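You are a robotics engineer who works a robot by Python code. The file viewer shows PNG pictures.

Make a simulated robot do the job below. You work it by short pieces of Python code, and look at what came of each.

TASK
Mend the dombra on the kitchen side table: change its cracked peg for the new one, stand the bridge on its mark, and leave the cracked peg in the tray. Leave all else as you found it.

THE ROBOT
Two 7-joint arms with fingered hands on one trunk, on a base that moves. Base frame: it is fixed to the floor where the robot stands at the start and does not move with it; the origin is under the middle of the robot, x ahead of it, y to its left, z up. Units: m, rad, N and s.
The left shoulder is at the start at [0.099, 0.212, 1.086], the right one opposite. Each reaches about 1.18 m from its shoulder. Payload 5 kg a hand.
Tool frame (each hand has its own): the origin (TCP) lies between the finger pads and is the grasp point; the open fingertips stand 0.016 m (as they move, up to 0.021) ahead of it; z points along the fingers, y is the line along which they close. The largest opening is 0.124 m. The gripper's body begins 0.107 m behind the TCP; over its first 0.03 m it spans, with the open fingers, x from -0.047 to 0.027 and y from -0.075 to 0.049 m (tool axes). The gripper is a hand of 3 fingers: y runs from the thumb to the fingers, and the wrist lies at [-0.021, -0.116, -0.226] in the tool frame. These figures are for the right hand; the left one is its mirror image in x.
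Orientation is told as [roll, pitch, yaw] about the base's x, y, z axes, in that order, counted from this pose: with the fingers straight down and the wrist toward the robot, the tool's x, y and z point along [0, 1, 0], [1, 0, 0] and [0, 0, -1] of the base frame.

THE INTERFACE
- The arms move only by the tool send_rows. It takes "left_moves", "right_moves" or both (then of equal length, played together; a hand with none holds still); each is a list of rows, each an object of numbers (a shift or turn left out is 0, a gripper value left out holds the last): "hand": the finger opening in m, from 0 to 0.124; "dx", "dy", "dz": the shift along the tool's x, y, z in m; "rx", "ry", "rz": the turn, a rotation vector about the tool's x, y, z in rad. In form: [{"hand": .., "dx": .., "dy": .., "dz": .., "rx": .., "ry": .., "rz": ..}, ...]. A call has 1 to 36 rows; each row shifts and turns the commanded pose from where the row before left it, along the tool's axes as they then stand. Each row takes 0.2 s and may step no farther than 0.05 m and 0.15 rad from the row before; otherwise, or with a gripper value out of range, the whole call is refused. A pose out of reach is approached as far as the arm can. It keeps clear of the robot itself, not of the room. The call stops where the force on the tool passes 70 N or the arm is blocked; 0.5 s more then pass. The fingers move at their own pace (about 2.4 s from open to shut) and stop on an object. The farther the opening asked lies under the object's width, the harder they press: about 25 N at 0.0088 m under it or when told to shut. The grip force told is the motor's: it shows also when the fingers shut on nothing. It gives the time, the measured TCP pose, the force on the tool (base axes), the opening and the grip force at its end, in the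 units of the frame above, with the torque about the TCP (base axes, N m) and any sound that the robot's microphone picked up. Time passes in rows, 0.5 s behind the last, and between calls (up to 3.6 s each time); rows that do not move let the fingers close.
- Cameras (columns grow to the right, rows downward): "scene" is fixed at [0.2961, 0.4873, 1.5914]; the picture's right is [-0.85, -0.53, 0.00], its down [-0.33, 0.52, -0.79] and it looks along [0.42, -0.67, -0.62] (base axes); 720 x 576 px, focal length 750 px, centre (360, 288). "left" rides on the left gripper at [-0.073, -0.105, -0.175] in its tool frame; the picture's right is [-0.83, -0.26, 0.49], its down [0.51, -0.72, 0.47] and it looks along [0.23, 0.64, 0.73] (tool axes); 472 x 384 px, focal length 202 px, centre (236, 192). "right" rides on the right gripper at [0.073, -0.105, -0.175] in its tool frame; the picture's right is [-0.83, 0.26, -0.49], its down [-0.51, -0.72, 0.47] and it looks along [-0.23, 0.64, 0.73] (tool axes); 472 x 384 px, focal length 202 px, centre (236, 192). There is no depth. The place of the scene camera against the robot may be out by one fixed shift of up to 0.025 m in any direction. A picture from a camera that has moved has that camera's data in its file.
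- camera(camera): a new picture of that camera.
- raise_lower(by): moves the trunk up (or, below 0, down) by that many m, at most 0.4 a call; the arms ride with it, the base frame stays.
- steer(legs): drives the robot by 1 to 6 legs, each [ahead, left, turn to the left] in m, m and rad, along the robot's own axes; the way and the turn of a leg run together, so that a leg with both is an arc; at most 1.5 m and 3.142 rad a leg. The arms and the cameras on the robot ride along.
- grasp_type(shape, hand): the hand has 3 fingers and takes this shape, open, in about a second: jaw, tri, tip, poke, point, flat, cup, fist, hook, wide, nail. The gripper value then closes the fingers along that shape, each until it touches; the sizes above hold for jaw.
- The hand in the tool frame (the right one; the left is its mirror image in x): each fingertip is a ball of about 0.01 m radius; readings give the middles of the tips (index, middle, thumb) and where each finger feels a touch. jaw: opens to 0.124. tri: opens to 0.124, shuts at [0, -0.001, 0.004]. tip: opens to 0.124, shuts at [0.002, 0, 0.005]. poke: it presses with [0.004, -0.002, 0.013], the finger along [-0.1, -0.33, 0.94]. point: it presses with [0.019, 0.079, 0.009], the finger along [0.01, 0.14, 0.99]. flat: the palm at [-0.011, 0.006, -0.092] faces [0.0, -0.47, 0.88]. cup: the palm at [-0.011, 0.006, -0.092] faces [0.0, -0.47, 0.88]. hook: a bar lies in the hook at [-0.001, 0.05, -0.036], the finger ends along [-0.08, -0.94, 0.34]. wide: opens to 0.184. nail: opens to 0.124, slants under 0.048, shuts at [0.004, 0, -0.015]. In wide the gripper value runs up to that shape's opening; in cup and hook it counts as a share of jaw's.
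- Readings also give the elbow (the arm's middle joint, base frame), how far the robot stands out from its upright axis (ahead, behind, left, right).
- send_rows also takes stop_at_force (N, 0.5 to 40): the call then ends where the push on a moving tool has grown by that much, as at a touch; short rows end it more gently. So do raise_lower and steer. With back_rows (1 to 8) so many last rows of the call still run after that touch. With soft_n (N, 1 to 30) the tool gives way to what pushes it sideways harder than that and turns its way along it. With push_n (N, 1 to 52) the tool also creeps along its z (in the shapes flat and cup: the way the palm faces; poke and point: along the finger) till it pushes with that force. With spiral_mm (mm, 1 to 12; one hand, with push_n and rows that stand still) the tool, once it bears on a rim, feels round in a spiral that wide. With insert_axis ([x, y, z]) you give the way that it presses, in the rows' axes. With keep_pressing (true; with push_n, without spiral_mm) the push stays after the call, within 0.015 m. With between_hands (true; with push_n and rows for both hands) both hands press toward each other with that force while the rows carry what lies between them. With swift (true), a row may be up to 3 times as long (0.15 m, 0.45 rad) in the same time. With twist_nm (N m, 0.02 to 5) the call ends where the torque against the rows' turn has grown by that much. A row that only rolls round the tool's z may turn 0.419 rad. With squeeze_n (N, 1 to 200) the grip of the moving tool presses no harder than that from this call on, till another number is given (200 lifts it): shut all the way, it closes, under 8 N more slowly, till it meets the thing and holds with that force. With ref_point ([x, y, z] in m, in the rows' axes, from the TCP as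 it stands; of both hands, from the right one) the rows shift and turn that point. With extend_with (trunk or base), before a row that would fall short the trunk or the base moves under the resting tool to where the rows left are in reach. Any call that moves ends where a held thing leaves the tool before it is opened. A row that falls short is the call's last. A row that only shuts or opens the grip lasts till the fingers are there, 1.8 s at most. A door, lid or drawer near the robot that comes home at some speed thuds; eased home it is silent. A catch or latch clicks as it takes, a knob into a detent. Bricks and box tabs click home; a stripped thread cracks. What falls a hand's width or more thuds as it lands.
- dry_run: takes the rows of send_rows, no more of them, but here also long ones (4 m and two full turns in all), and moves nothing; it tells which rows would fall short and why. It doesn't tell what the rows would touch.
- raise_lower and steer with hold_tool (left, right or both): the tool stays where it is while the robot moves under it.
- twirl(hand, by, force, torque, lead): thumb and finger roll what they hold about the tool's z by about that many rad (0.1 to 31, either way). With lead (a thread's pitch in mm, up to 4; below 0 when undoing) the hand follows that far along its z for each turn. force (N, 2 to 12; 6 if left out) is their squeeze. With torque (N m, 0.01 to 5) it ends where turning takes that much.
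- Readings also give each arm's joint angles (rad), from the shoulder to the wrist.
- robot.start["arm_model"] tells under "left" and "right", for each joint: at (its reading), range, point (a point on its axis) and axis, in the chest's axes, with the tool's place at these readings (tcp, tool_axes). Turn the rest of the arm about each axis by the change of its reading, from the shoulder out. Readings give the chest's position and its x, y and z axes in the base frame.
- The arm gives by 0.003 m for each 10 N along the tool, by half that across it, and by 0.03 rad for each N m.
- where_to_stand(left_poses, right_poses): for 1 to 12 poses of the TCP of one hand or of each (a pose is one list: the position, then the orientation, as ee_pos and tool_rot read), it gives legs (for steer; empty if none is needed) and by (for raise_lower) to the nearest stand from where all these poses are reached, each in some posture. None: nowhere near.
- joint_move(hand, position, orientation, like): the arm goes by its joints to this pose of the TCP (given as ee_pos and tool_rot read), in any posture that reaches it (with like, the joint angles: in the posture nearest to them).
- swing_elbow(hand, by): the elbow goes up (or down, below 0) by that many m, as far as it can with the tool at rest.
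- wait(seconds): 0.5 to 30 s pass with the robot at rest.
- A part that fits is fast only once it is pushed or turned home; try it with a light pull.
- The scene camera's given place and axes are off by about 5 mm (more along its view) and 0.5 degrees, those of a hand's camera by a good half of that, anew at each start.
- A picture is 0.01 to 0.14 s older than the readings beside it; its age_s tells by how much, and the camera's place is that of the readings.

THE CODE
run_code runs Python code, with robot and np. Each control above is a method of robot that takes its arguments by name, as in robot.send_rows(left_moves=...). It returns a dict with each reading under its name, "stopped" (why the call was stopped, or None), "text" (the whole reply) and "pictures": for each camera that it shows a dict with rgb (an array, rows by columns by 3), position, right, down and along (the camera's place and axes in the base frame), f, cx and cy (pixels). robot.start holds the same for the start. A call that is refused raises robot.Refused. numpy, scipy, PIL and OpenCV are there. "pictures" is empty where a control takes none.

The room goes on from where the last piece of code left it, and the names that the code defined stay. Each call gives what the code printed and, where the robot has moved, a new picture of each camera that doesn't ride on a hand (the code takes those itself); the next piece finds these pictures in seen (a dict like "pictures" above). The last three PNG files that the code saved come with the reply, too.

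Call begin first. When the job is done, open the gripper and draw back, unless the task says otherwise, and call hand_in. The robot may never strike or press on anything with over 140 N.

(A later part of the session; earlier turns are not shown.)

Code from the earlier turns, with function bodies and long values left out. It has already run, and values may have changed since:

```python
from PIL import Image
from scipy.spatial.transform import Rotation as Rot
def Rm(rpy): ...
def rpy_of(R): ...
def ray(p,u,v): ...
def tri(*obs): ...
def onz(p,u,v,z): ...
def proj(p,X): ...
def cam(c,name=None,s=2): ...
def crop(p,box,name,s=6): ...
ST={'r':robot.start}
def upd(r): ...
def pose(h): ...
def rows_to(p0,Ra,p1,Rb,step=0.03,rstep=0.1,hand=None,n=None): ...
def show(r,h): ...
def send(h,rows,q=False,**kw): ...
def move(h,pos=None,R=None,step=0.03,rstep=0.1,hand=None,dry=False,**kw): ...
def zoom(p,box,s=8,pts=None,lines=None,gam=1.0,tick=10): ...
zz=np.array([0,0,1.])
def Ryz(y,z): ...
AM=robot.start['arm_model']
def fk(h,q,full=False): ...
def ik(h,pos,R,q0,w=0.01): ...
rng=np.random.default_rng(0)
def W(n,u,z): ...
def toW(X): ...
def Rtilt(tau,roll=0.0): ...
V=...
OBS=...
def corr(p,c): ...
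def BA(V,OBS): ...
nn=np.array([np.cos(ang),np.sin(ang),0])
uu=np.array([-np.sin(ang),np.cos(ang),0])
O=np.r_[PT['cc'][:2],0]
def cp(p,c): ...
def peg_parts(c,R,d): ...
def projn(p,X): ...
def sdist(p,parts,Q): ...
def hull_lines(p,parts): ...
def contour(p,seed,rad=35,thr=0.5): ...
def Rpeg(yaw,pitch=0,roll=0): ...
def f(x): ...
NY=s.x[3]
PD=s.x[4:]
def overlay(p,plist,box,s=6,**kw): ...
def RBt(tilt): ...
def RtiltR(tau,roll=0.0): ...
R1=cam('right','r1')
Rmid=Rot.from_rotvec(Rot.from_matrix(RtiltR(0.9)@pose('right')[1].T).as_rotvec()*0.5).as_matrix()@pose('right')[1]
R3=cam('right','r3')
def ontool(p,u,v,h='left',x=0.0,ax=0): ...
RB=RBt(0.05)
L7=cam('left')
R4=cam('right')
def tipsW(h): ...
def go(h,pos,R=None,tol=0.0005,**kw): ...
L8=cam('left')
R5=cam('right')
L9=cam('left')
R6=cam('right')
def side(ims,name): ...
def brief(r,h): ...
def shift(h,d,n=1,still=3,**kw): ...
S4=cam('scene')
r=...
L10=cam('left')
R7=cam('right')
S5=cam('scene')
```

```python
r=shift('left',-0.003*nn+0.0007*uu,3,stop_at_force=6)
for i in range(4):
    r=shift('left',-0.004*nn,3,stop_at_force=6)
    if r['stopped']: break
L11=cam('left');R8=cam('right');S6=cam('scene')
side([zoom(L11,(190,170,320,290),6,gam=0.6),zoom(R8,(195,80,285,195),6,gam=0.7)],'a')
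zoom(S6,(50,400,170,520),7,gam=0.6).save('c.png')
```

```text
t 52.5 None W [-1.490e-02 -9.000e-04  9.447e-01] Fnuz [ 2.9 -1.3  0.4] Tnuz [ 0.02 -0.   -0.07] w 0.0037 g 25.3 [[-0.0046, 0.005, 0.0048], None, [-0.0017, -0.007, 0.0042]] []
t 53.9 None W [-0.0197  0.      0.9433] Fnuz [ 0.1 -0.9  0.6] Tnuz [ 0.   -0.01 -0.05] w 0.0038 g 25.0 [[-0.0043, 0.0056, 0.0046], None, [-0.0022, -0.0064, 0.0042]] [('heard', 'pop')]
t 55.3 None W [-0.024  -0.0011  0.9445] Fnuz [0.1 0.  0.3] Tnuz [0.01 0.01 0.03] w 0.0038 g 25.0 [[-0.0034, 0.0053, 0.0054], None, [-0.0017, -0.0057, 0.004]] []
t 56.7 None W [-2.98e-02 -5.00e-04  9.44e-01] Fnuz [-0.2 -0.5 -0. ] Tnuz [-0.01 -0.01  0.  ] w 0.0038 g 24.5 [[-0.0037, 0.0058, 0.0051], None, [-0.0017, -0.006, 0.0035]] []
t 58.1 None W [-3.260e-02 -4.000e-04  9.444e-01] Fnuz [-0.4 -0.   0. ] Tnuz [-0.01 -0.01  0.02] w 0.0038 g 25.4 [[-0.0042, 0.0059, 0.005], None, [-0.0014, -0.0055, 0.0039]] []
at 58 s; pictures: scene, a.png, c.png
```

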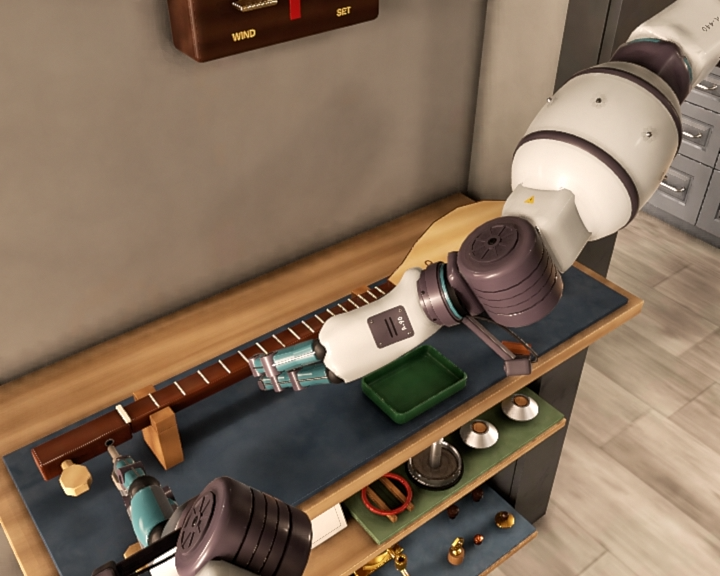

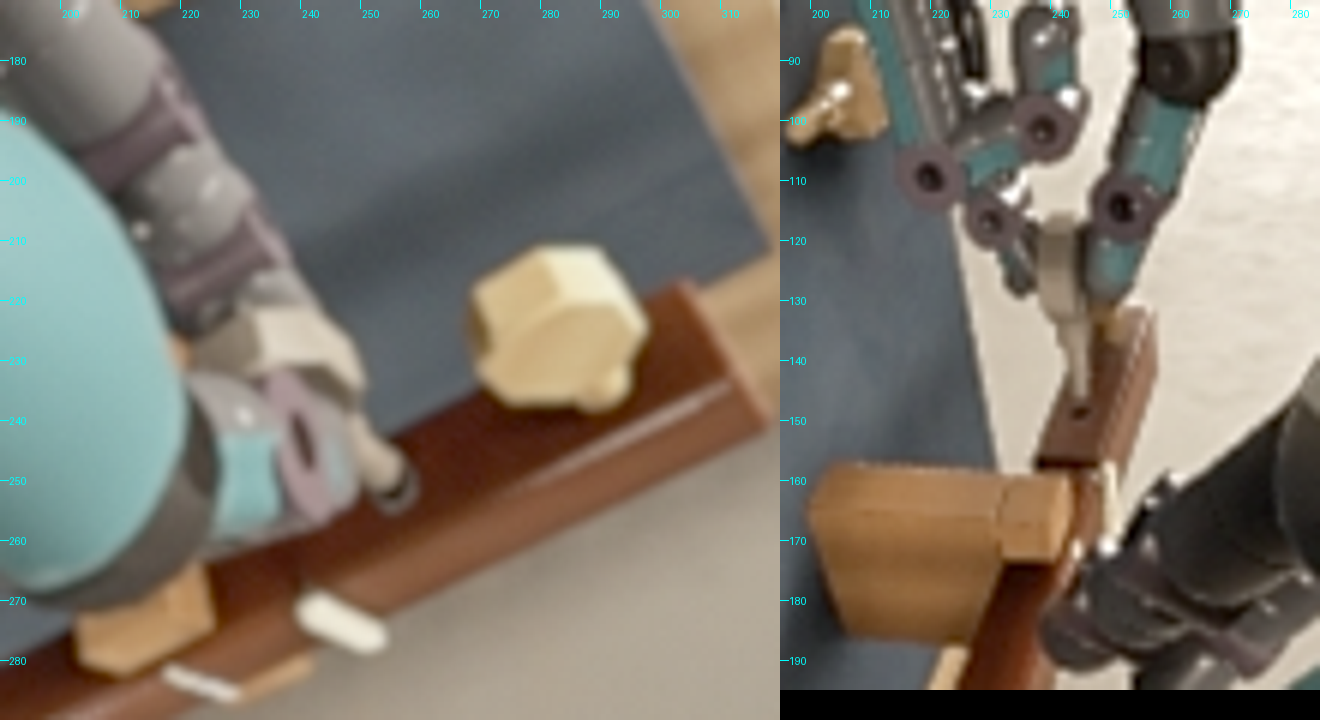

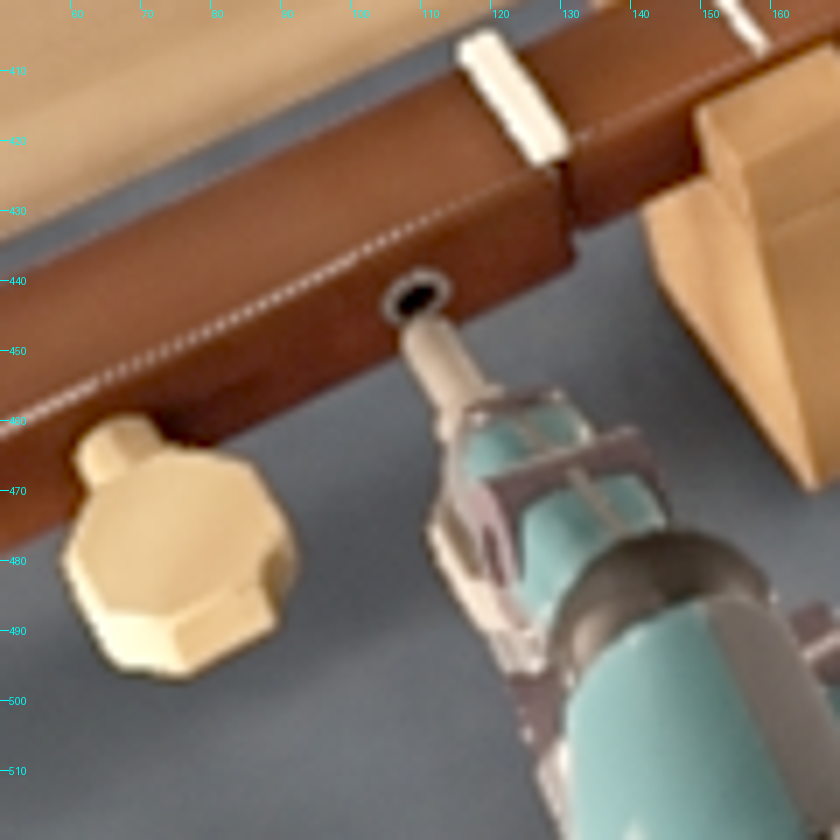

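```python
r=go('left',W(-0.065,0,0.96),RB,step=0.01)
L12=cam('left');R9=cam('right');S7=cam('scene')
side([zoom(L12,(210,200,330,300),6,gam=0.6),zoom(R9,(215,110,275,180),8,gam=0.7)],'a')
r=go('right',W(-0.06,-0.38,1.04),Rmid)
r=go('left',W(-0.07,-0.02,1.0),RB)
move('left',W(-0.06,-0.14,0.98),Rtilt(0.9),dry=True)
```

```text
left W [-6.570e-02  1.000e-04  9.602e-01] t 60.4 stop None | left [0.7422, 0.1832, 0.9602] [0.01, 1.524, 2.795] F [0.1, 0.5, 0.0] T [-0.03, -0.01, 0.01] w 0.0036 g 25.4
    left_touch [[-0.004, 0.0053, 0.0062], None, [-0.0025, -0.0071, 0.0035]]
right W [-0.0592 -0.3805  1.04  ] t 63.9 stop None | right [0.6144, -0.1754, 1.04] [-0.45, -0.148, 0.607] F [-0.9, -0.4, 0.0] T [-0.01, -0.01, -0.03] w 0.1238 g 0.1
    left_touch [[-0.0025, 0.0049, 0.0056], None, [-0.0014, -0.0074, 0.0039]]
left W [-0.0699 -0.019   1.0003] t 65.7 stop None | left [0.7315, 0.1668, 1.0003] [-0.082, 1.515, 2.7] F [0.0, -0.4, -0.1] T [-0.01, -0.02, 0.01] w 0.0043 g 25.4
    left_touch [[-0.0031, 0.0048, 0.0045], None, [-0.0009, -0.0078, 0.0043]]
every row is in reach
left fingertips at the last pose, as now bent (base frame): [[0.696, 0.038, 0.974], [0.655, 0.069, 1.033], [0.706, 0.061, 0.976]]
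at 66 s; pictures: scene, a.png
```

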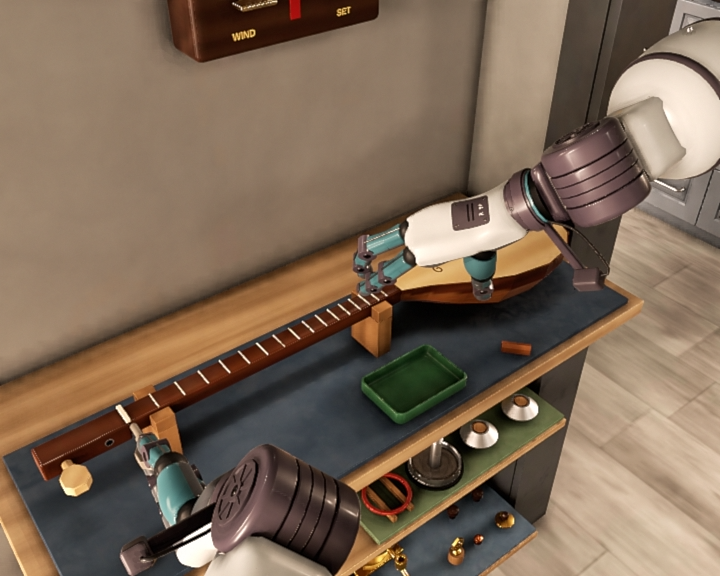

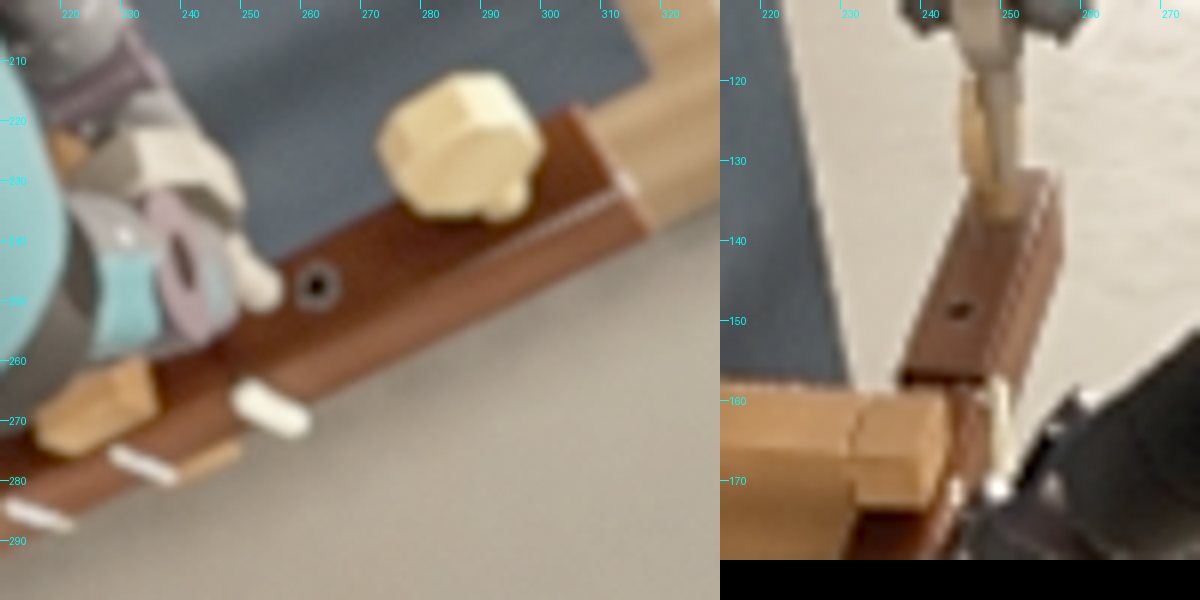

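```python
r=go('left',W(-0.06,-0.14,0.98),Rtilt(0.95));print(r['left_joint angles'],toW(r['left_elbow']))
L13=cam('left','l13')
r=go('left',W(-0.06,-0.14,0.92),Rtilt(0.95),step=0.015,stop_at_force=3)
r=send('left',[{'hand':0.0},{}],squeeze_n=6,q=True);brief(r,'left')
R10=cam('right','r10')
```

```text
left W [-0.0599 -0.1399  0.9794] t 70.5 stop None | left [0.6984, 0.0501, 0.9794] [0.945, -0.007, -1.928] F [0.4, 0.1, -0.7] T [0.0, 0.02, -0.03] w 0.0043 g 25.2
    left_touch [[-0.0029, 0.0049, 0.0055], None, [-0.0007, -0.0069, 0.0036]]
[1.731, 0.93, -0.885, 2.201, 1.45, -0.881, -1.094] [-0.5405  0.2432  0.9621]
left W [-0.0614 -0.139   0.9194] t 74.8 stop None | left [0.6973, 0.0514, 0.9194] [0.949, 0.002, -1.938] F [-0.8, -0.5, -0.5] T [0.0, 0.01, -0.02] w 0.0043 g 24.6
    left_touch [[-0.003, 0.0056, 0.005], None, [-0.0009, -0.0064, 0.0041]]
t 75.7 None W [-0.0613 -0.139   0.9193] Fnuz [-0.  -0.2 -0. ] Tnuz [-0.01 -0.    0.03] w 0.0049 g 7.8 [[-0.0036, 0.0043, 0.0048], None, [0.0002, -0.0076, 0.0042]] []
at 76 s; pictures: scene, l13.png, r10.png
```

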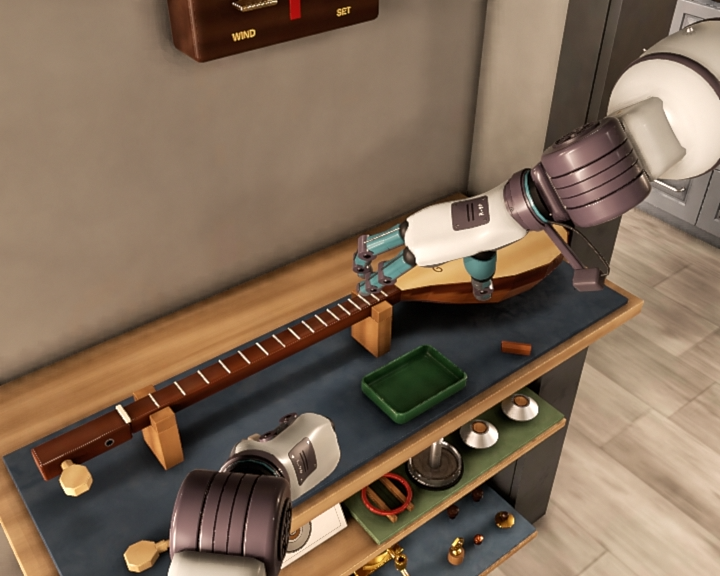

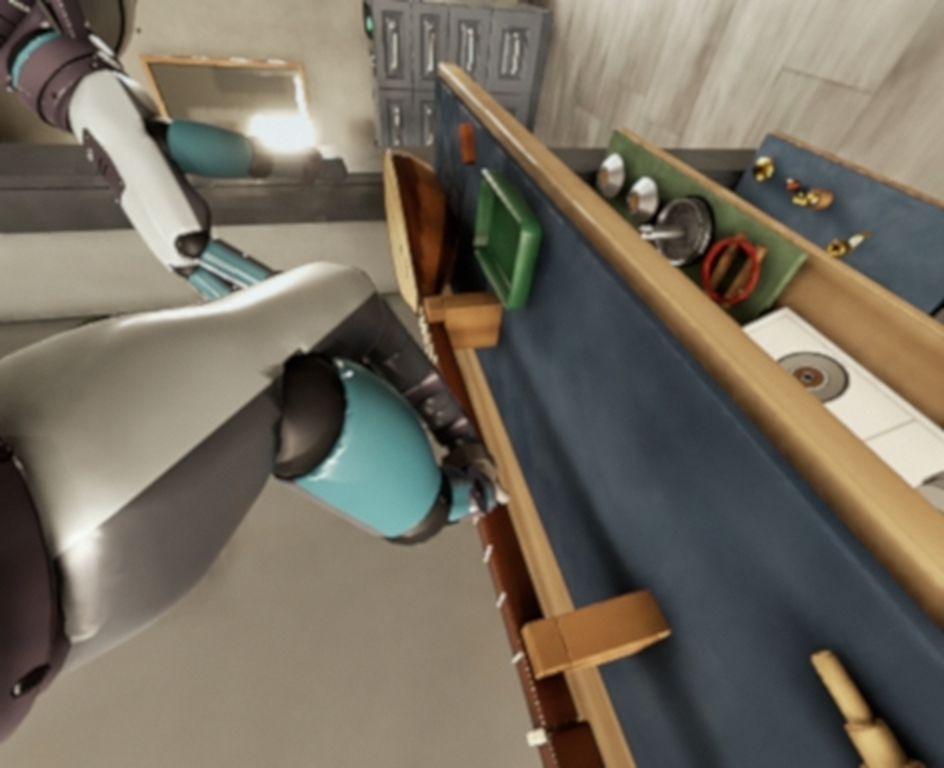

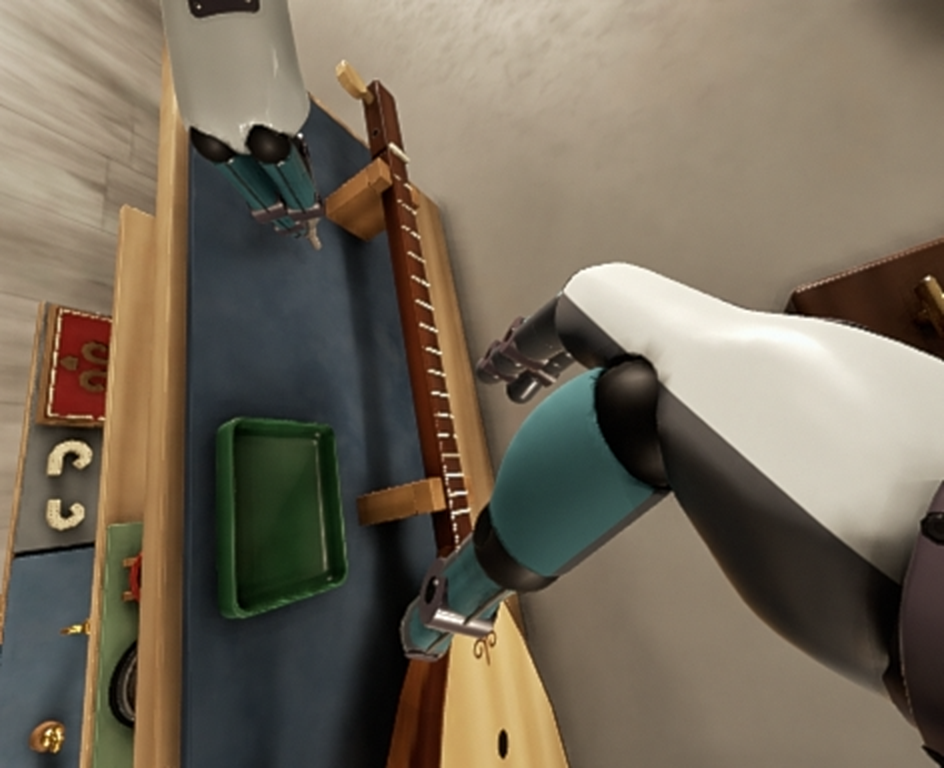

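```python
r=shift('left',-0.012*zz,4,stop_at_force=3)
for i in range(8):
    z=pose('left')[0][2]
    if z<0.886: break
    r=shift('left',-0.003*zz-0.001*nn,2,stop_at_force=3)
    if r['stopped'] or r['left_mean force'][2]>3: break
L14=cam('left');R11=cam('right')
side([zoom(L14,(190,190,300,300),6,gam=0.7),zoom(R11,(100,80,180,150),8,gam=0.7)],'a')
```

```text
t 77.2 None W [-0.0614 -0.1395  0.9063] Fnuz [ 0.3 -0.3 -0.1] Tnuz [-0.02 -0.01  0.  ] w 0.0037 g 6.4 [[-0.0029, 0.0052, 0.0065], None, [0.0008, -0.0066, 0.0043]] []
t 78.4 None W [-0.0624 -0.1389  0.9042] Fnuz [-0.3 -0.4  0.1] Tnuz [-0.   -0.02 -0.01] w 0.0037 g 6.6 [[-0.0035, 0.0054, 0.0063], None, [-0.0001, -0.0079, 0.0033]] []
t 79.6 None W [-0.064  -0.1407  0.9024] Fnuz [0.2 0.  0. ] Tnuz [ 0.01 -0.02  0.01] w 0.0037 g 6.2 [[-0.0032, 0.0045, 0.0061], None, [0.0001, -0.0064, 0.0037]] []
t 80.8 None W [-0.065  -0.1403  0.8994] Fnuz [ 0.3  0.4 -0.2] Tnuz [ 0.01 -0.01 -0.01] w 0.0037 g 5.9 [[-0.0035, 0.0061, 0.0043], None, [-0.0013, -0.0075, 0.0034]] []
t 82.0 None W [-0.0657 -0.1394  0.8965] Fnuz [-0.9  0.4  1. ] Tnuz [ 0.01 -0.02  0.02] w 0.0037 g 6.4 [[-0.0021, 0.0055, 0.005], None, [-0.001, -0.0074, 0.0039]] []
t 83.2 None W [-0.0667 -0.1394  0.8933] Fnuz [-0.3  0.1  0.9] Tnuz [-0.02 -0.05 -0.03] w 0.0037 g 6.0 [[-0.0029, 0.0048, 0.0051], None, [-0.0015, -0.0072, 0.0044]] []
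t 84.4 None W [-0.0674 -0.1397  0.8908] Fnuz [ 0.  -0.2  0.8] Tnuz [ 0.02 -0.05 -0.04] w 0.0037 g 6.4 [[-0.0032, 0.0055, 0.0066], None, [-0.0009, -0.007, 0.0041]] []
t 85.6 stopped in row 3 (left hand): the force on the tool changed by as much as was asked; the commanded pose now lies on the row's line, as far along as the tool got W [-0.0678 -0.14    0.8892] Fnuz [-0.2 -0.1  0.9] Tnuz [-0.03 -0.01 -0.02] w 0.0034 g 5.9 [[-0.0028, 0.0052, 0.0044], None, [-0.0006, -0.0067, 0.0039]] []
at 86 s; pictures: scene, a.png
```

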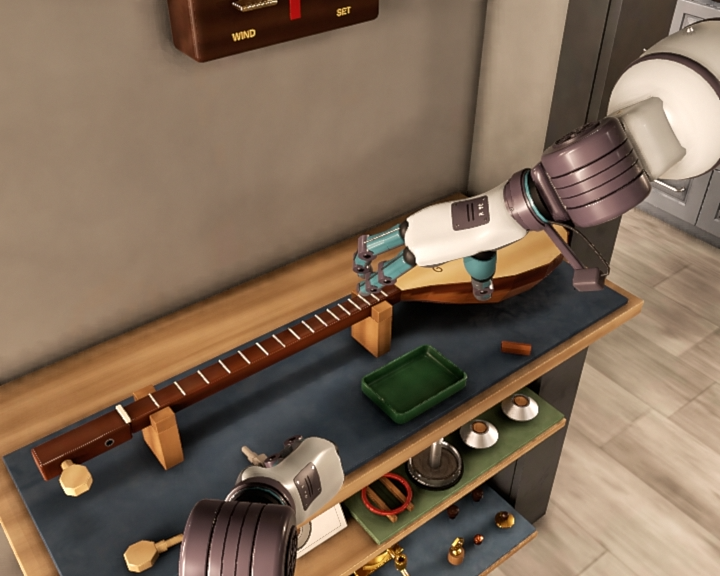

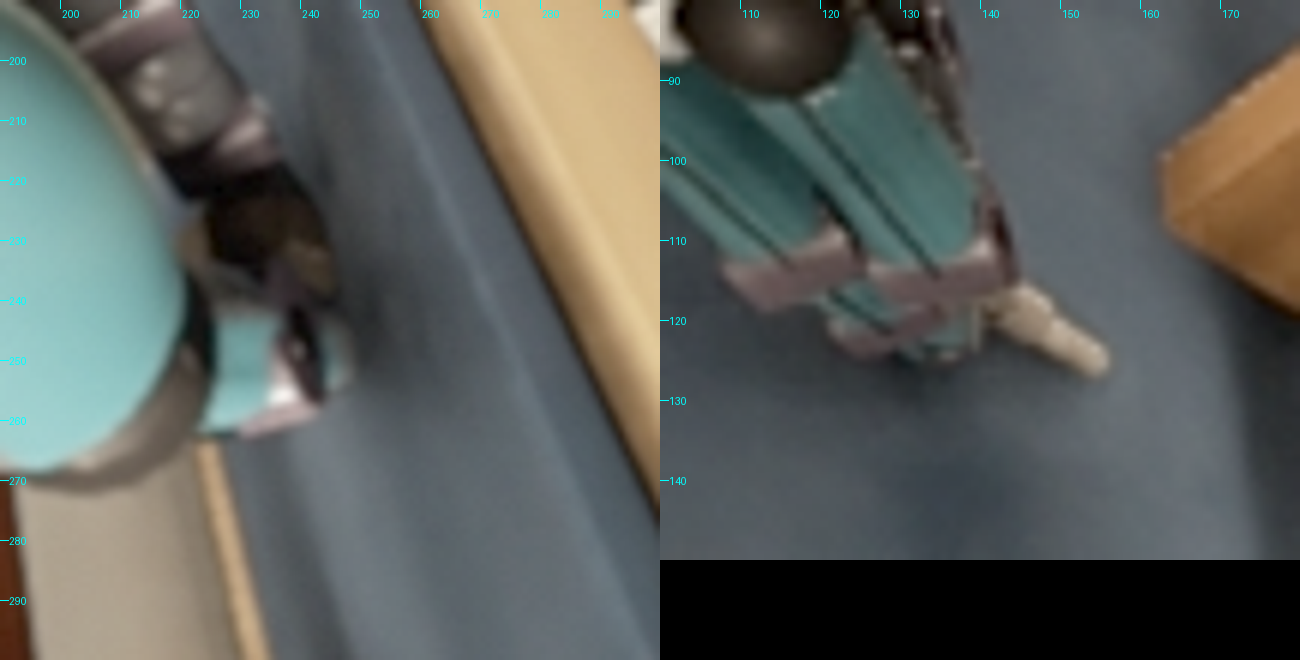

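```python
r=send('left',[{'hand':0.035},{},{},{}],q=True,squeeze_n=25);brief(r,'left')
r=shift('left',0.05*zz-0.01*nn,5,stop_at_force=4)
r=go('left',W(-0.08,-0.12,1.0),Rtilt(0.95))
L15=cam('left','l15');R12=cam('right')
zoom(R12,(80,20,230,150),7,gam=0.7).save('a.png')
```

```text
t 87.9 None W [-0.0677 -0.1399  0.8893] Fnuz [ 0.1 -0.1 -0.1] Tnuz [ 0.01  0.01 -0.01] w 0.0325 g 0.1 None []
t 90.7 None W [-0.0775 -0.1386  0.9385] Fnuz [ 0.  -0.2 -0.2] Tnuz [0.01 0.   0.03] w 0.0325 g 0.0 None []
left W [-0.0799 -0.1199  1.0001] t 93.1 stop None | left [0.6867, 0.0758, 1.0001] [0.948, 0.0, -1.935] F [0.1, -0.6, -0.3] T [0.02, -0.01, -0.02] w 0.0325 g 0.2
at 93 s; pictures: scene, l15.png, a.png
```

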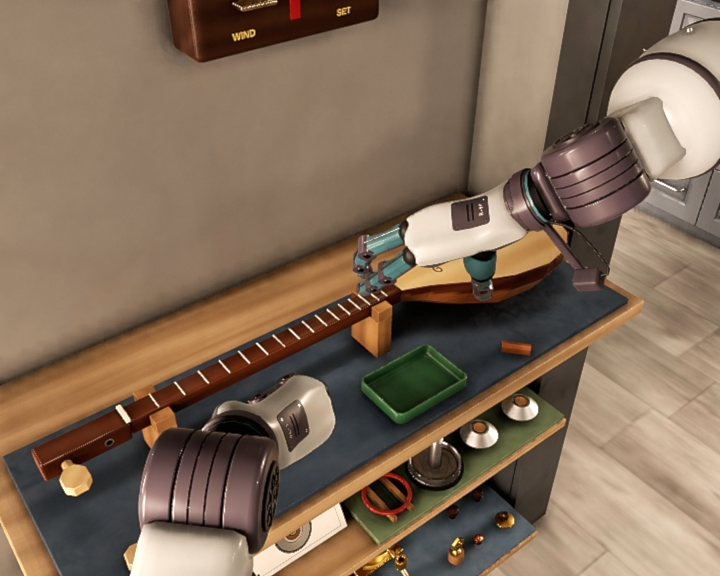

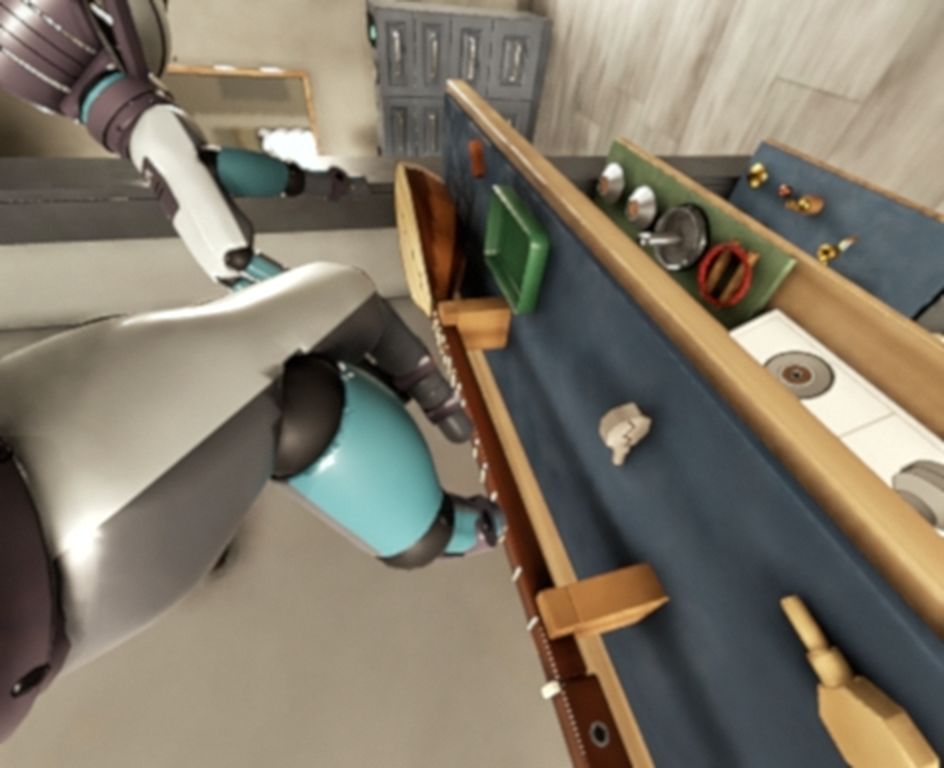

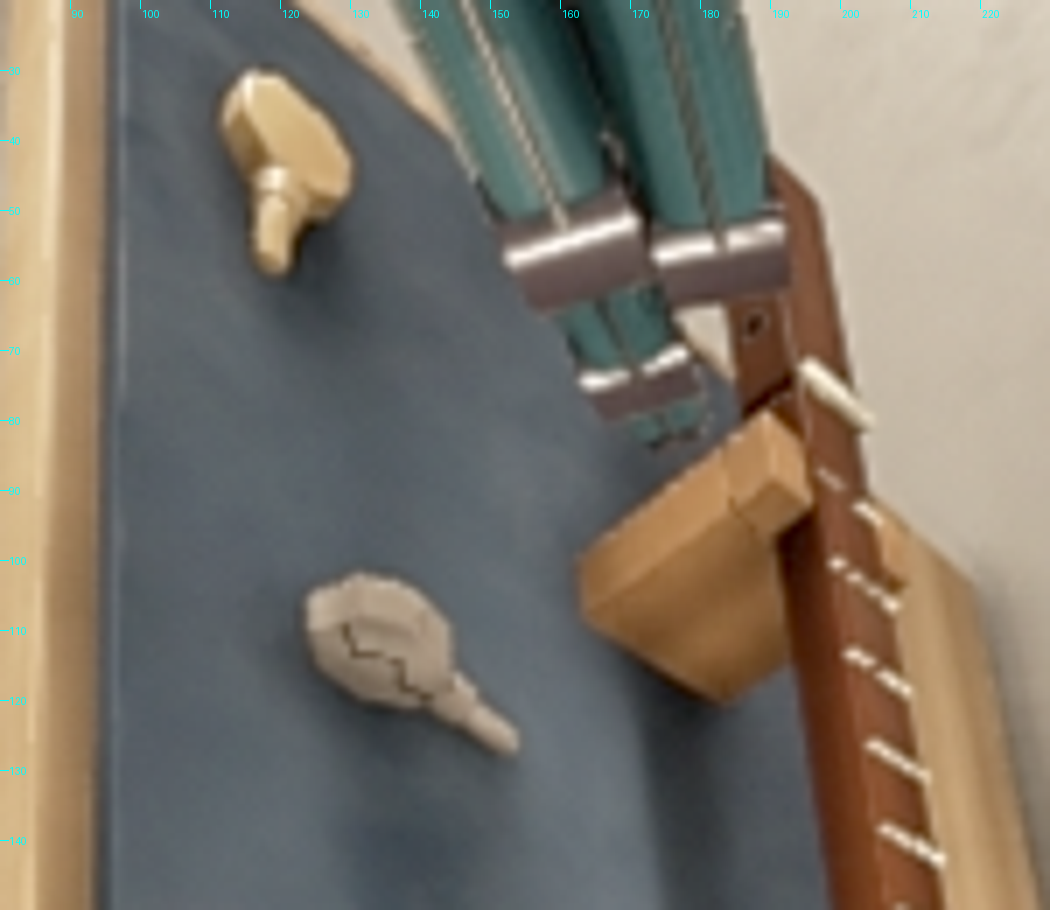

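```python
V.update({'L7':(L7,'left'),'L8':(L8,'left'),'L12':(L12,'left'),'L15':(L15,'left'),'R3':(R3,'right'),'R4':(R4,'right'),'R9':(R9,'right'),'R12':(R12,'right'),'R1':(R1,'right')})
OBS['peghole']={'L12':(262.8,247.5),'R9':(245,148.7),'S':(109.5,442.3),'R12':(187.8,66),'L15':(299.7,367)}
OBS['rp'].update({'R4':(202,157.3),'R12':(162.7,101.5),'L15':(334,299)})
OBS['rm'].update({'R4':(199.7,165.3),'R12':(163,107.5),'L15':(324,281.5)})
OBS['ntip'].update({'R3':(197.5,102.5),'R12':(119,57.3),'L15':(395,300.5)})
OBS['nc'].update({'R3':(207.8,93.5),'R12':(120.7,41)})
OBS['cc'].update({'R4':(243.4,138.5)})
OBS['gc'].update({'L7':(287,229.7),'L8':(274,212.5)})
OBS['nut'].update({'L7':(253.3,276.2)})
OBS['matb'].update({'L7':(321.3,215.3),'L8':(316.4,204.4)})
OBS['hole'].update({'R1':(235.5,224.2)});OBS['orn'].update({'R1':(212.6,200.3)});OBS['bridge'].update({'R1':(159.7,280)})
OBS['matf'].pop('L2',None)
CAL,PT=BA(V,OBS)
```

```text
nut [ 0.043  -0.0263  0.9595] {'L3': [0.1, 0.0], 'L2': [0.1, -0.2], 'S': [0.1, 0.3], 'L4': [-0.1, 0.4], 'L5': [0.1, -0.2], 'L1': [-0.3, -0.4], 'L7': [0.1, 0.0]}
f1 [ 0.0429 -0.0632  0.958 ] {'L3': [-0.1, -0.1], 'L2': [-0.2, -0.2], 'S': [0.0, 0.1], 'L4': [0.2, -0.3]}
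f2 [ 0.0419 -0.0957  0.9583] {'L3': [0.1, -0.2], 'L2': [-0.2, -0.1], 'S': [-0.0, 0.4]}
rp [ 0.0137 -0.051   0.8705] {'L3': [0.3, -0.3], 'L2': [0.7, -0.3], 'L4': [0.0, -0.1], 'L5': [0.0, 0.2], 'L1': [0.3, -0.1], 'S': [-0.7, -0.0], 'R4': [0.6, 0.4], 'R12': [-0.5, -1.1], 'L15': [0.5, -0.1]}
rm [ 0.0124 -0.0735  0.8728] {'L3': [-0.1, -0.1], 'L2': [0.0, -0.0], 'L4': [-0.1, -0.2], 'L5': [0.0, -0.3], 'L1': [-0.5, 0.3], 'S': [0.1, -0.7], 'R4': [-0.4, -0.8], 'R12': [0.3, 0.4], 'L15': [0.2, 0.4]}
matb [0.1524 0.0975 0.8696] {'L3': [-0.1, -0.2], 'L4': [0.1, 0.1], 'L5': [-0.3, -0.1], 'S': [-0.1, 0.2], 'L7': [-0.4, 0.1], 'L8': [-0.1, -0.1]}
matf [-0.1155  0.0973  0.8616] {'L5': [-0.0, 0.0], 'L3': [-0.0, 0.1], 'L1': [0.2, 0.1]}
tabb [0.2995 0.1289 0.8505] {'L4': [-0.1, -0.2], 'L5': [0.1, 0.1], 'L3': [-1.2, 0.1], 'L1': [0.5, 0.2]}
ntip [-0.0851 -0.0239  0.8774] {'L3': [0.1, -0.0], 'L2': [-0.2, 0.3], 'S': [0.2, -0.4], 'L4': [0.8, 0.2], 'L5': [0.2, 0.6], 'L1': [-1.0, 0.1], 'R3': [0.2, -0.5], 'R12': [-0.4, 0.1], 'L15': [-0.8, -0.5]}
nc [-0.0794  0.0233  0.8772] {'L3': [0.1, 0.2], 'L2': [0.1, 0.2], 'S': [-0.4, -0.1], 'L4': [0.1, 0.2], 'L5': [-0.2, -0.3], 'L1': [0.2, 0.3], 'R3': [-0.0, 0.4], 'R12': [0.2, 0.0]}
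gc [-3.000e-04  4.860e-02  9.446e-01] {'L3': [0.1, 0.1], 'S': [0.1, 0.0], 'L4': [-0.2, 0.2], 'L1': [0.2, 0.2], 'L7': [-0.2, -0.1], 'L8': [0.2, 0.1]}
cc [-0.000e+00  4.000e-04  9.445e-01] {'L3': [0.1, -0.1], 'L2': [-0.1, 0.0], 'S': [-0.1, -0.0], 'L4': [-0.1, -0.2], 'L5': [0.5, -0.1], 'L1': [-0.3, -0.4], 'R4': [0.1, -0.0]}
htf [0.0338 0.0709 0.9526] {'S': [-0.2, 0.0], 'L4': [-0.0, -0.2]}
htb [0.0602 0.0715 0.954 ] {'S': [0.1, -0.0], 'L4': [0.0, 0.1]}
hbf [0.0279 0.0728 0.9333] {'S': [0.1, -0.0], 'L4': [-0.0, 0.1]}
bridge [-0.0941 -0.5352  0.8785] {'L4': [-0.3, 0.1], 'L5': [0.3, 0.1], 'S': [-0.2, -0.4], 'R0': [-0.2, 0.5], 'R1': [-0.2, -0.0]}
mark [ 0.042  -0.6428  0.9593] {'S': [0.1, 0.2], 'R0': [0.1, -0.2]}
hole [ 0.0427 -0.5581  0.9593] {'S': [0.1, -0.1], 'R0': [0.2, -0.0], 'R1': [-0.3, -0.0]}
orn [ 0.043  -0.4964  0.9586] {'L0': [-0.1, 0.1], 'R0': [0.4, -0.2], 'S': [0.3, 0.1], 'R1': [-0.0, -0.1]}
peghole [ 2.560e-02 -1.000e-04  9.448e-01] {'L12': [-0.0, 0.2], 'R9': [0.1, -0.0], 'S': [0.1, 0.1], 'R12': [-0.1, 0.5], 'L15': [-0.0, 0.2]}
{'left': array([ 0.0034,  0.0005, -0.0021,  0.0006, -0.0032,  0.0012]), 'right': array([ 0.    , -0.0014,  0.0005, -0.0027,  0.0001,  0.0024]), 'scene': array([ 0.0009, -0.008 ,  0.0106,  0.0044,  0.006 , -0.0024])}
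at 93 s; pictures: none, as the robot has not moved
```

```python
r=move('left',W(-0.10,0.05,1.04),RB)
r=move('left',W(-0.13,0.22,1.0),RB);print(r['left_joint angles'],toW(r['left_elbow']))
axN=np.array([np.cos(NY),np.sin(NY),0]);sdN=np.cross(zz,axN)
print(toW(O+axN),toW(O+sdN))
RN=Ryz(sdN,-zz)
NPc=W(-0.0795,0.0234,0.877)
q,e=ik('right',NPc,RN,np.array(ST['r']['right_joint angles']));print(q.round(2),e,[toW(x) for x in fk('right',q,True)[2][3:]])
r=upd(robot.grasp_type(shape='tip',hand='right'))
move('right',NPc+0.13*zz-0.02*nn,RN,dry=True)
```

```text
t 96.9 stop None | left [0.7266, 0.2405, 1.0391] [-0.026, 1.514, 2.751] F [-0.5, 0.1, 0.1] T [0.01, 0.02, -0.04] w 0.0325 g 0.1
t 98.7 stop None | left [0.7596, 0.4119, 0.9997] [0.115, 1.523, 2.903] F [-0.1, -0.4, 0.6] T [0.0, 0.02, 0.0] w 0.0325 g 0.1
[1.721, 1.503, -0.96, 2.112, 1.36, -0.848, -2.81] [-0.7844  0.2715  1.0679]
[-0.134 -0.991  0.   ] [ 0.991 -0.134  0.   ]
[-0.91  2.56  1.57  2.08  0.97 -1.46  1.96] 0.6177525319439625 [array([-0.0529, -0.6683,  1.091 ]), array([-0.0577, -0.5225,  1.0922]), array([-0.1412, -0.2341,  1.0927]), array([-0.1121, -0.2191,  1.0484])]
right hand would fall short: row 6, 7, 8, 9, 10, 11, 12, 13, 14 (row 6: joint 2 at its end (1 is at the shoulder); short by 0.008 m and 0.017 rad; another posture of the arm reaches the last pose; with extend_with the robot looks for a place from which the rows are in reach)
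right fingertips at the last pose, as now bent (base frame): [[0.78, 0.184, 1.003], [0.708, 0.208, 1.058], [0.654, 0.251, 1.005]]
at 100 s; pictures: scene
```

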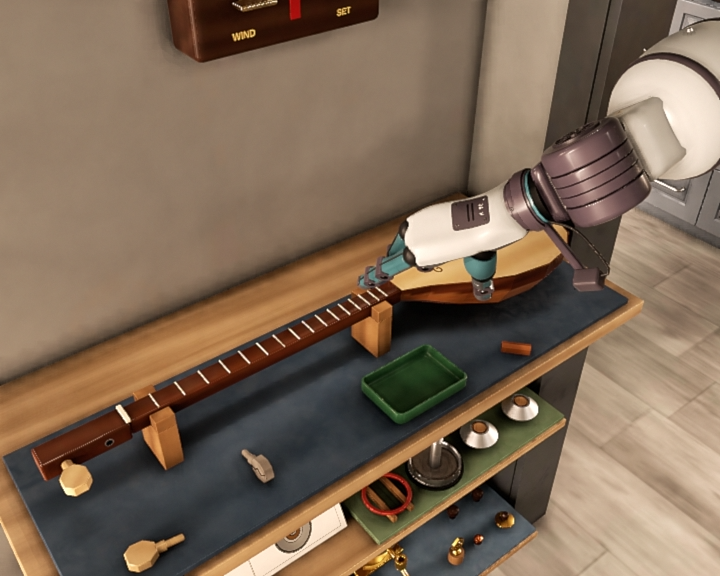

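```python
def sols(h,pos,R,n=40):
    lo,hi=np.array(AM[h]['range']).T;out=[]
    for k in range(n):
        q,e=ik(h,pos,R,rng.uniform(lo,hi),w=0.003)
        if e<0.005: out.append(q)
    out.sort(key=lambda q:q[0])
    for q in out: print(q.round(2),toW(fk(h,q,True)[2][3]).round(2))
print('now',ST['r']['right_joint angles']);sols('right',*pose('right'),n=25)
print('pick');sols('right',NPc,RN,25)
print('hand over');sols('right',W(-0.07,-0.03,0.97),Ryz(uu,-zz),25)
```

```text
now [-0.005, 2.135, 0.993, 2.449, 1.154, -1.101, 0.836]
[-1.14  2.18  2.26  2.45  1.03 -1.68  0.54] [-0.12 -0.85  1.04]
[-0.79  2.07  1.86  2.45  1.09 -1.48  0.65] [-0.15 -0.88  1.13]
[ 0.48  2.56  0.38  2.45  1.07 -0.59  1.17] [-0.35 -0.8   1.48]
[ 0.48  2.56  0.38  2.45  1.07 -0.59  1.17] [-0.35 -0.8   1.48]
[ 0.48  2.56  0.38  2.45  1.07 -0.59  1.17] [-0.35 -0.8   1.48]
[ 1.67  0.68 -0.46  2.45  0.87 -2.    0.31] [-0.1  -0.74  0.91]
[ 1.67  0.68 -0.46  2.45 -2.27  2.   -2.84] [-0.1  -0.74  0.91]
[ 1.78  0.81 -0.61  2.45  0.95 -1.86  0.42] [-0.11 -0.79  0.96]
pick
[ 2.08  0.02 -1.38  1.59  0.81 -2.    1.84] [-0.09 -0.41  1.02]
[ 2.08  0.02 -1.38  1.59  0.81 -2.    1.84] [-0.09 -0.41  1.02]
[ 2.27  0.04 -1.59  1.59  1.04 -1.83  1.97] [-0.09 -0.41  1.11]
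[ 2.44  0.02 -1.78  1.59  1.23 -1.66  2.05] [-0.1  -0.41  1.18]
[ 2.57 -0.02 -1.92  1.59  1.36 -1.52  2.09] [-0.12 -0.4   1.24]
[ 2.62 -0.04 -1.98  1.59 -1.72  1.46 -1.04] [-0.13 -0.39  1.26]
[ 2.63 -0.05 -2.    1.59 -1.71  1.45 -1.04] [-0.14 -0.39  1.26]
[ 2.66 -0.06 -2.02  1.59  1.45 -1.42  2.1 ] [-0.14 -0.39  1.27]
[ 2.72 -0.09 -2.09  1.59 -1.62  1.35 -1.03] [-0.16 -0.38  1.3 ]
[ 2.86 -0.18 -2.25  1.59  1.68 -1.17  2.1 ] [-0.21 -0.35  1.34]
[ 2.96 -0.27 -2.37  1.59 -1.31  1.03 -1.07] [-0.25 -0.33  1.37]
hand over
[ 1.58 -0.18 -0.37  1.68  0.72 -2.   -0.29] [-0.19 -0.36  0.83]
[ 1.61 -0.12 -0.42  1.68  0.79 -1.95 -0.23] [-0.17 -0.38  0.84]
[ 1.69  0.02 -0.58  1.68  0.97 -1.82 -0.12] [-0.13 -0.43  0.87]
[ 2.8   0.31 -2.1   1.68 -0.92  0.59  2.99] [-0.12 -0.56  1.33]
[ 2.8   0.31 -2.1   1.68 -0.92  0.59  2.99] [-0.12 -0.56  1.33]
[ 2.8   0.31 -2.1   1.68 -0.92  0.59  2.99] [-0.12 -0.56  1.33]
[ 2.91  0.23 -2.26  1.68 -0.63  0.49  2.79] [-0.15 -0.54  1.37]
[ 2.96  0.19 -2.33  1.68 -0.47  0.45  2.67] [-0.16 -0.53  1.39]
at 100 s; pictures: none, as the robot has not moved
```

```python
def Rdown(a): return Ryz(np.cos(a)*nn+np.sin(a)*uu,-zz)
def chk(h,pos,R,q0=None):
    q,e=ik(h,np.array(pos),R,np.array(ST['r'][h+'_joint angles']) if q0 is None else q0);pts=fk(h,q,True)[2]
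    print(h,toW(pos),q.round(2),round(e,3),'elb',toW(pts[3]).round(2),'wr',toW(pts[5]).round(2));return q
for u in (-0.2,-0.24):
  for a in (0,0.6,1.1,1.57):
    print(a,end=' ');chk('right',W(-0.07,u,0.878),Rdown(a))
for a in (1.0,1.57):
  for u in (-0.24,-0.3): print(a,end=' ');chk('right',W(-0.07,u,0.98),Rdown(a))
q0=np.array([2.3,0.94,-1.3,1.8,1.6,-1.7,0.44])
chk('left',NPc,RN,q0)
for a in (0,0.6,1.1): print(a,end=' ');chk('left',W(-0.07,-0.22,0.878),Rdown(a),q0)
for u in (-0.24,-0.3): chk('left',W(-0.07,u,0.98),RB)
S8=seen['scene']
for uv in [(362,381),(430,346),(467,377),(398,415)]: print('tray rim',toW(onz(cp(S8,'scene'),*uv,0.89)))
```

```text
0 right [-0.07  -0.2    0.878] [-0.88  2.56  1.57  2.17  1.01 -1.75  1.88] 0.055 elb [-0.05 -0.67  1.1 ] wr [-0.18 -0.24  1.1 ]
0.6 right [-0.07  -0.2    0.878] [-0.45  2.54  1.09  2.19  1.1  -1.06  1.52] 0.0 elb [-0.09 -0.69  1.26] wr [-0.15 -0.28  1.1 ]
1.1 right [-0.07  -0.2    0.878] [-0.45  2.46  1.06  2.13  1.29 -0.72  0.87] 0.0 elb [-0.1  -0.73  1.25] wr [-0.1  -0.31  1.1 ]
1.57 right [-0.07  -0.2    0.878] [-0.62  2.4   1.24  2.01  1.73 -0.72 -0.  ] 0.0 elb [-0.09 -0.75  1.19] wr [-0.05 -0.32  1.1 ]
0 right [-0.07  -0.24   0.878] [-0.6   2.56  1.27  2.21  1.13 -1.57  2.  ] 0.0 elb [-0.07 -0.68  1.21] wr [-0.19 -0.26  1.1 ]
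0.6 right [-0.07  -0.24   0.878] [-0.43  2.45  1.06  2.25  1.08 -1.05  1.49] 0.0 elb [-0.1  -0.74  1.25] wr [-0.15 -0.32  1.1 ]
1.1 right [-0.07  -0.24   0.878] [-0.42  2.37  1.02  2.18  1.3  -0.71  0.82] 0.0 elb [-0.11 -0.77  1.24] wr [-0.1  -0.35  1.1 ]
1.57 right [-0.07  -0.24   0.878] [-0.6   2.31  1.21  2.06  1.76 -0.73 -0.05] 0.0 elb [-0.1  -0.79  1.18] wr [-0.05 -0.36  1.1 ]
1.0 right [-0.07 -0.24  0.98] [-0.28  2.36  1.11  2.16  1.5  -0.85  0.82] 0.0 elb [-0.14 -0.78  1.29] wr [-0.11 -0.35  1.21]
1.0 right [-0.07 -0.3   0.98] [-0.23  2.23  1.06  2.23  1.53 -0.86  0.72] 0.0 elb [-0.16 -0.84  1.27] wr [-0.11 -0.41  1.21]
1.57 right [-0.07 -0.24  0.98] [-0.51  2.3   1.34  2.02  1.91 -0.88 -0.08] 0.0 elb [-0.11 -0.79  1.22] wr [-0.05 -0.36  1.21]
1.57 right [-0.07 -0.3   0.98] [-0.47  2.18  1.3   2.09  1.95 -0.9  -0.16] 0.0 elb [-0.14 -0.85  1.21] wr [-0.05 -0.42  1.21]
left [-0.0795  0.0234  0.877 ] [ 2.04  1.07 -1.32  2.02  1.25 -1.12  0.49] 0.0 elb [-0.58  0.27  1.05] wr [-0.19  0.06  1.1 ]
0 left [-0.07  -0.22   0.878] [ 2.04  0.64 -1.33  2.18  0.95 -1.48  1.12] 0.0 elb [-0.39  0.18  1.02] wr [-0.19 -0.2   1.1 ]
0.6 left [-0.07  -0.22   0.878] [ 2.08  0.5  -1.38  2.15  0.89 -1.89  1.71] 0.0 elb [-0.34  0.14  1.03] wr [-0.18 -0.27  1.1 ]
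1.1 left [-0.07  -0.22   0.878] [ 2.28  0.39 -1.6   2.03  1.16 -2.    2.28] 0.0 elb [-0.3   0.1   1.11] wr [-0.14 -0.31  1.1 ]
left [-0.07 -0.24  0.98] [ 1.89  0.54 -1.2   2.42  0.67 -1.71 -1.9 ] 0.0 elb [-0.37  0.15  0.96] wr [-0.29 -0.26  1.11]
left [-0.07 -0.3   0.98] [ 1.92  0.39 -1.25  2.39  0.63 -1.8  -1.82] 0.0 elb [-0.32  0.1   0.96] wr [-0.29 -0.32  1.11]
tray rim [-0.0241 -0.3156  0.89  ]
tray rim [-0.0269 -0.4327  0.89  ]
tray rim [-0.1022 -0.431   0.89  ]
tray rim [-0.0988 -0.3149  0.89  ]
at 100 s; pictures: none, as the robot has not moved
```

```python
r=move('left',W(-0.11,0.16,1.03),Rtilt(0.8),hand=0.042);print(r['left_joint angles'],toW(r['left_elbow']))
move('left',W(-0.085,0.03,1.03),RN,dry=True)
r=move('left',W(-0.085,0.03,1.03),RN);print(r['left_joint angles'],toW(r['left_elbow']),r['left_fingertips'])
L16=cam('left','l16')
```

```text
t 105.5 stop None | left [0.7561, 0.3488, 1.029] [0.794, -0.001, -1.932] F [0.1, -0.3, -0.4] T [0.05, 0.02, 0.01] w 0.0368 g 0.2
[1.885, 1.257, -0.911, 1.747, 2.168, -1.178, -1.77] [-0.671   0.2799  1.045 ]
every row is in reach
left fingertips at the last pose, as now bent (base frame): [[0.761, 0.202, 1.025], [0.736, 0.231, 1.088], [0.706, 0.233, 1.027]]
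t 109.3 stop None | left [0.7348, 0.2185, 1.0303] [0.002, -0.001, -0.489] F [-0.8, 0.3, 0.1] T [0.02, -0.01, -0.04] w 0.0368 g 0.0
[2.178, 1.03, -1.155, 1.957, 1.435, -1.353, 0.438] [-0.5578  0.264   1.091 ] [[-0.0012, 0.031, 0.0055], [0.0129, -0.0039, -0.0569], [0.0008, -0.0312, 0.0039]]
at 109 s; pictures: scene, l16.png
```

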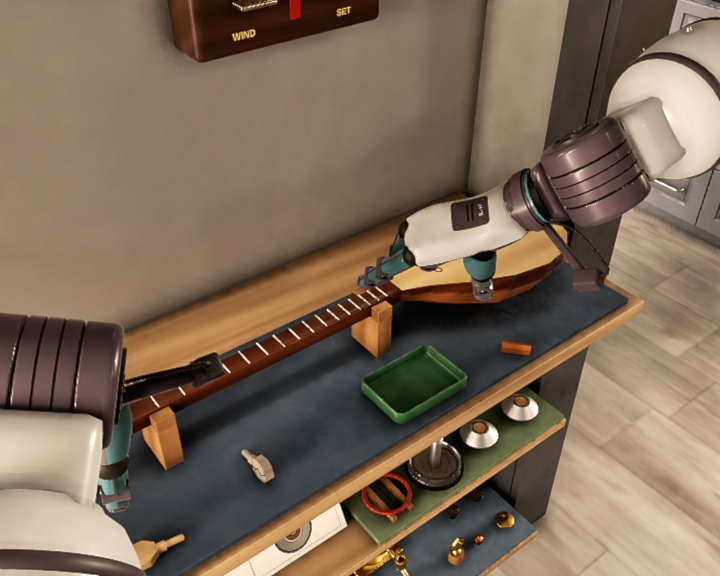

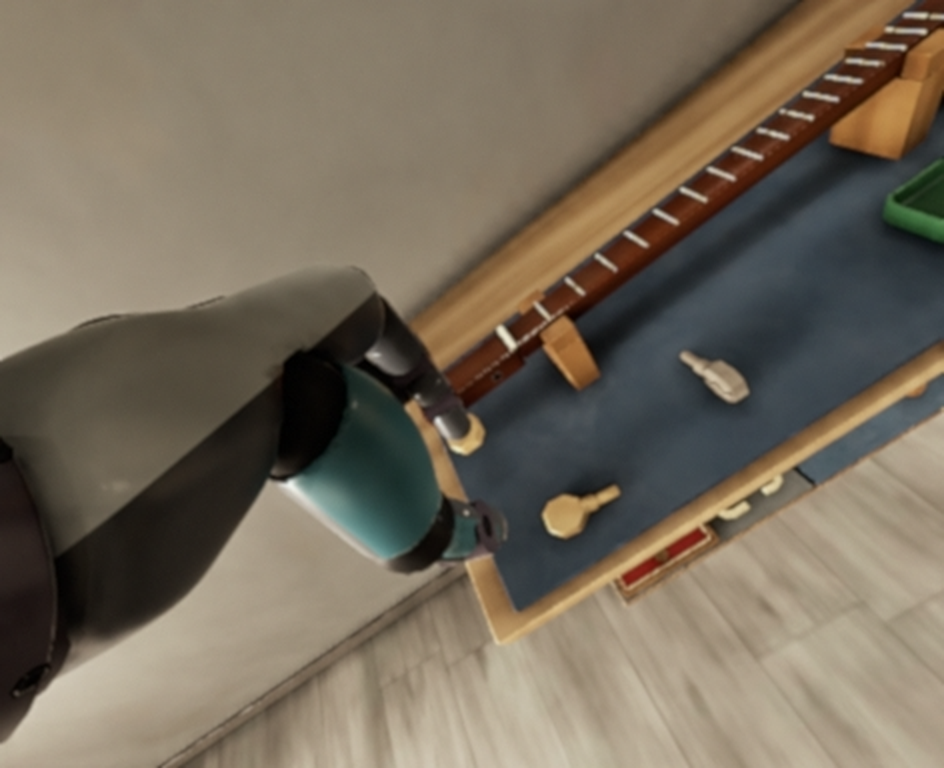

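```python
tgt=NPc+0.001*RN[:,0]
r=go('left',np.r_[tgt[:2],0.96],RN,step=0.02)
r=go('left',np.r_[tgt[:2],0.90],RN,step=0.01,stop_at_force=3)
L17=cam('left');R13=cam('right')
pl=[peg_parts(NPc,Rpeg(NY),PD*np.array([1,1.2,1,1,1,1]))]
c=cp(L17,'left');c2=cp(R13,'right')
side([zoom(c,(190,180,320,300),6,pts=tipsW('left'),lines=hull_lines(c,pl[0])),zoom(c2,(90,0,180,90),7,pts=tipsW('left'),lines=hull_lines(c2,pl[0]),gam=0.7)],'a')
```

```text
left W [-0.0802  0.0242  0.9597] t 113.9 stop None | left [0.7371, 0.2108, 0.9597] [-0.002, -0.009, -0.494] F [0.3, 1.6, 0.1] T [0.01, 0.02, 0.0] w 0.0368 g 0.0
left W [-0.0797  0.024   0.9011] t 118.3 stop None | left [0.7375, 0.2105, 0.9011] [0.005, 0.0, -0.503] F [-0.1, -0.3, 0.3] T [-0.02, 0.02, -0.01] w 0.0368 g 0.0
at 118 s; pictures: scene, a.png
```

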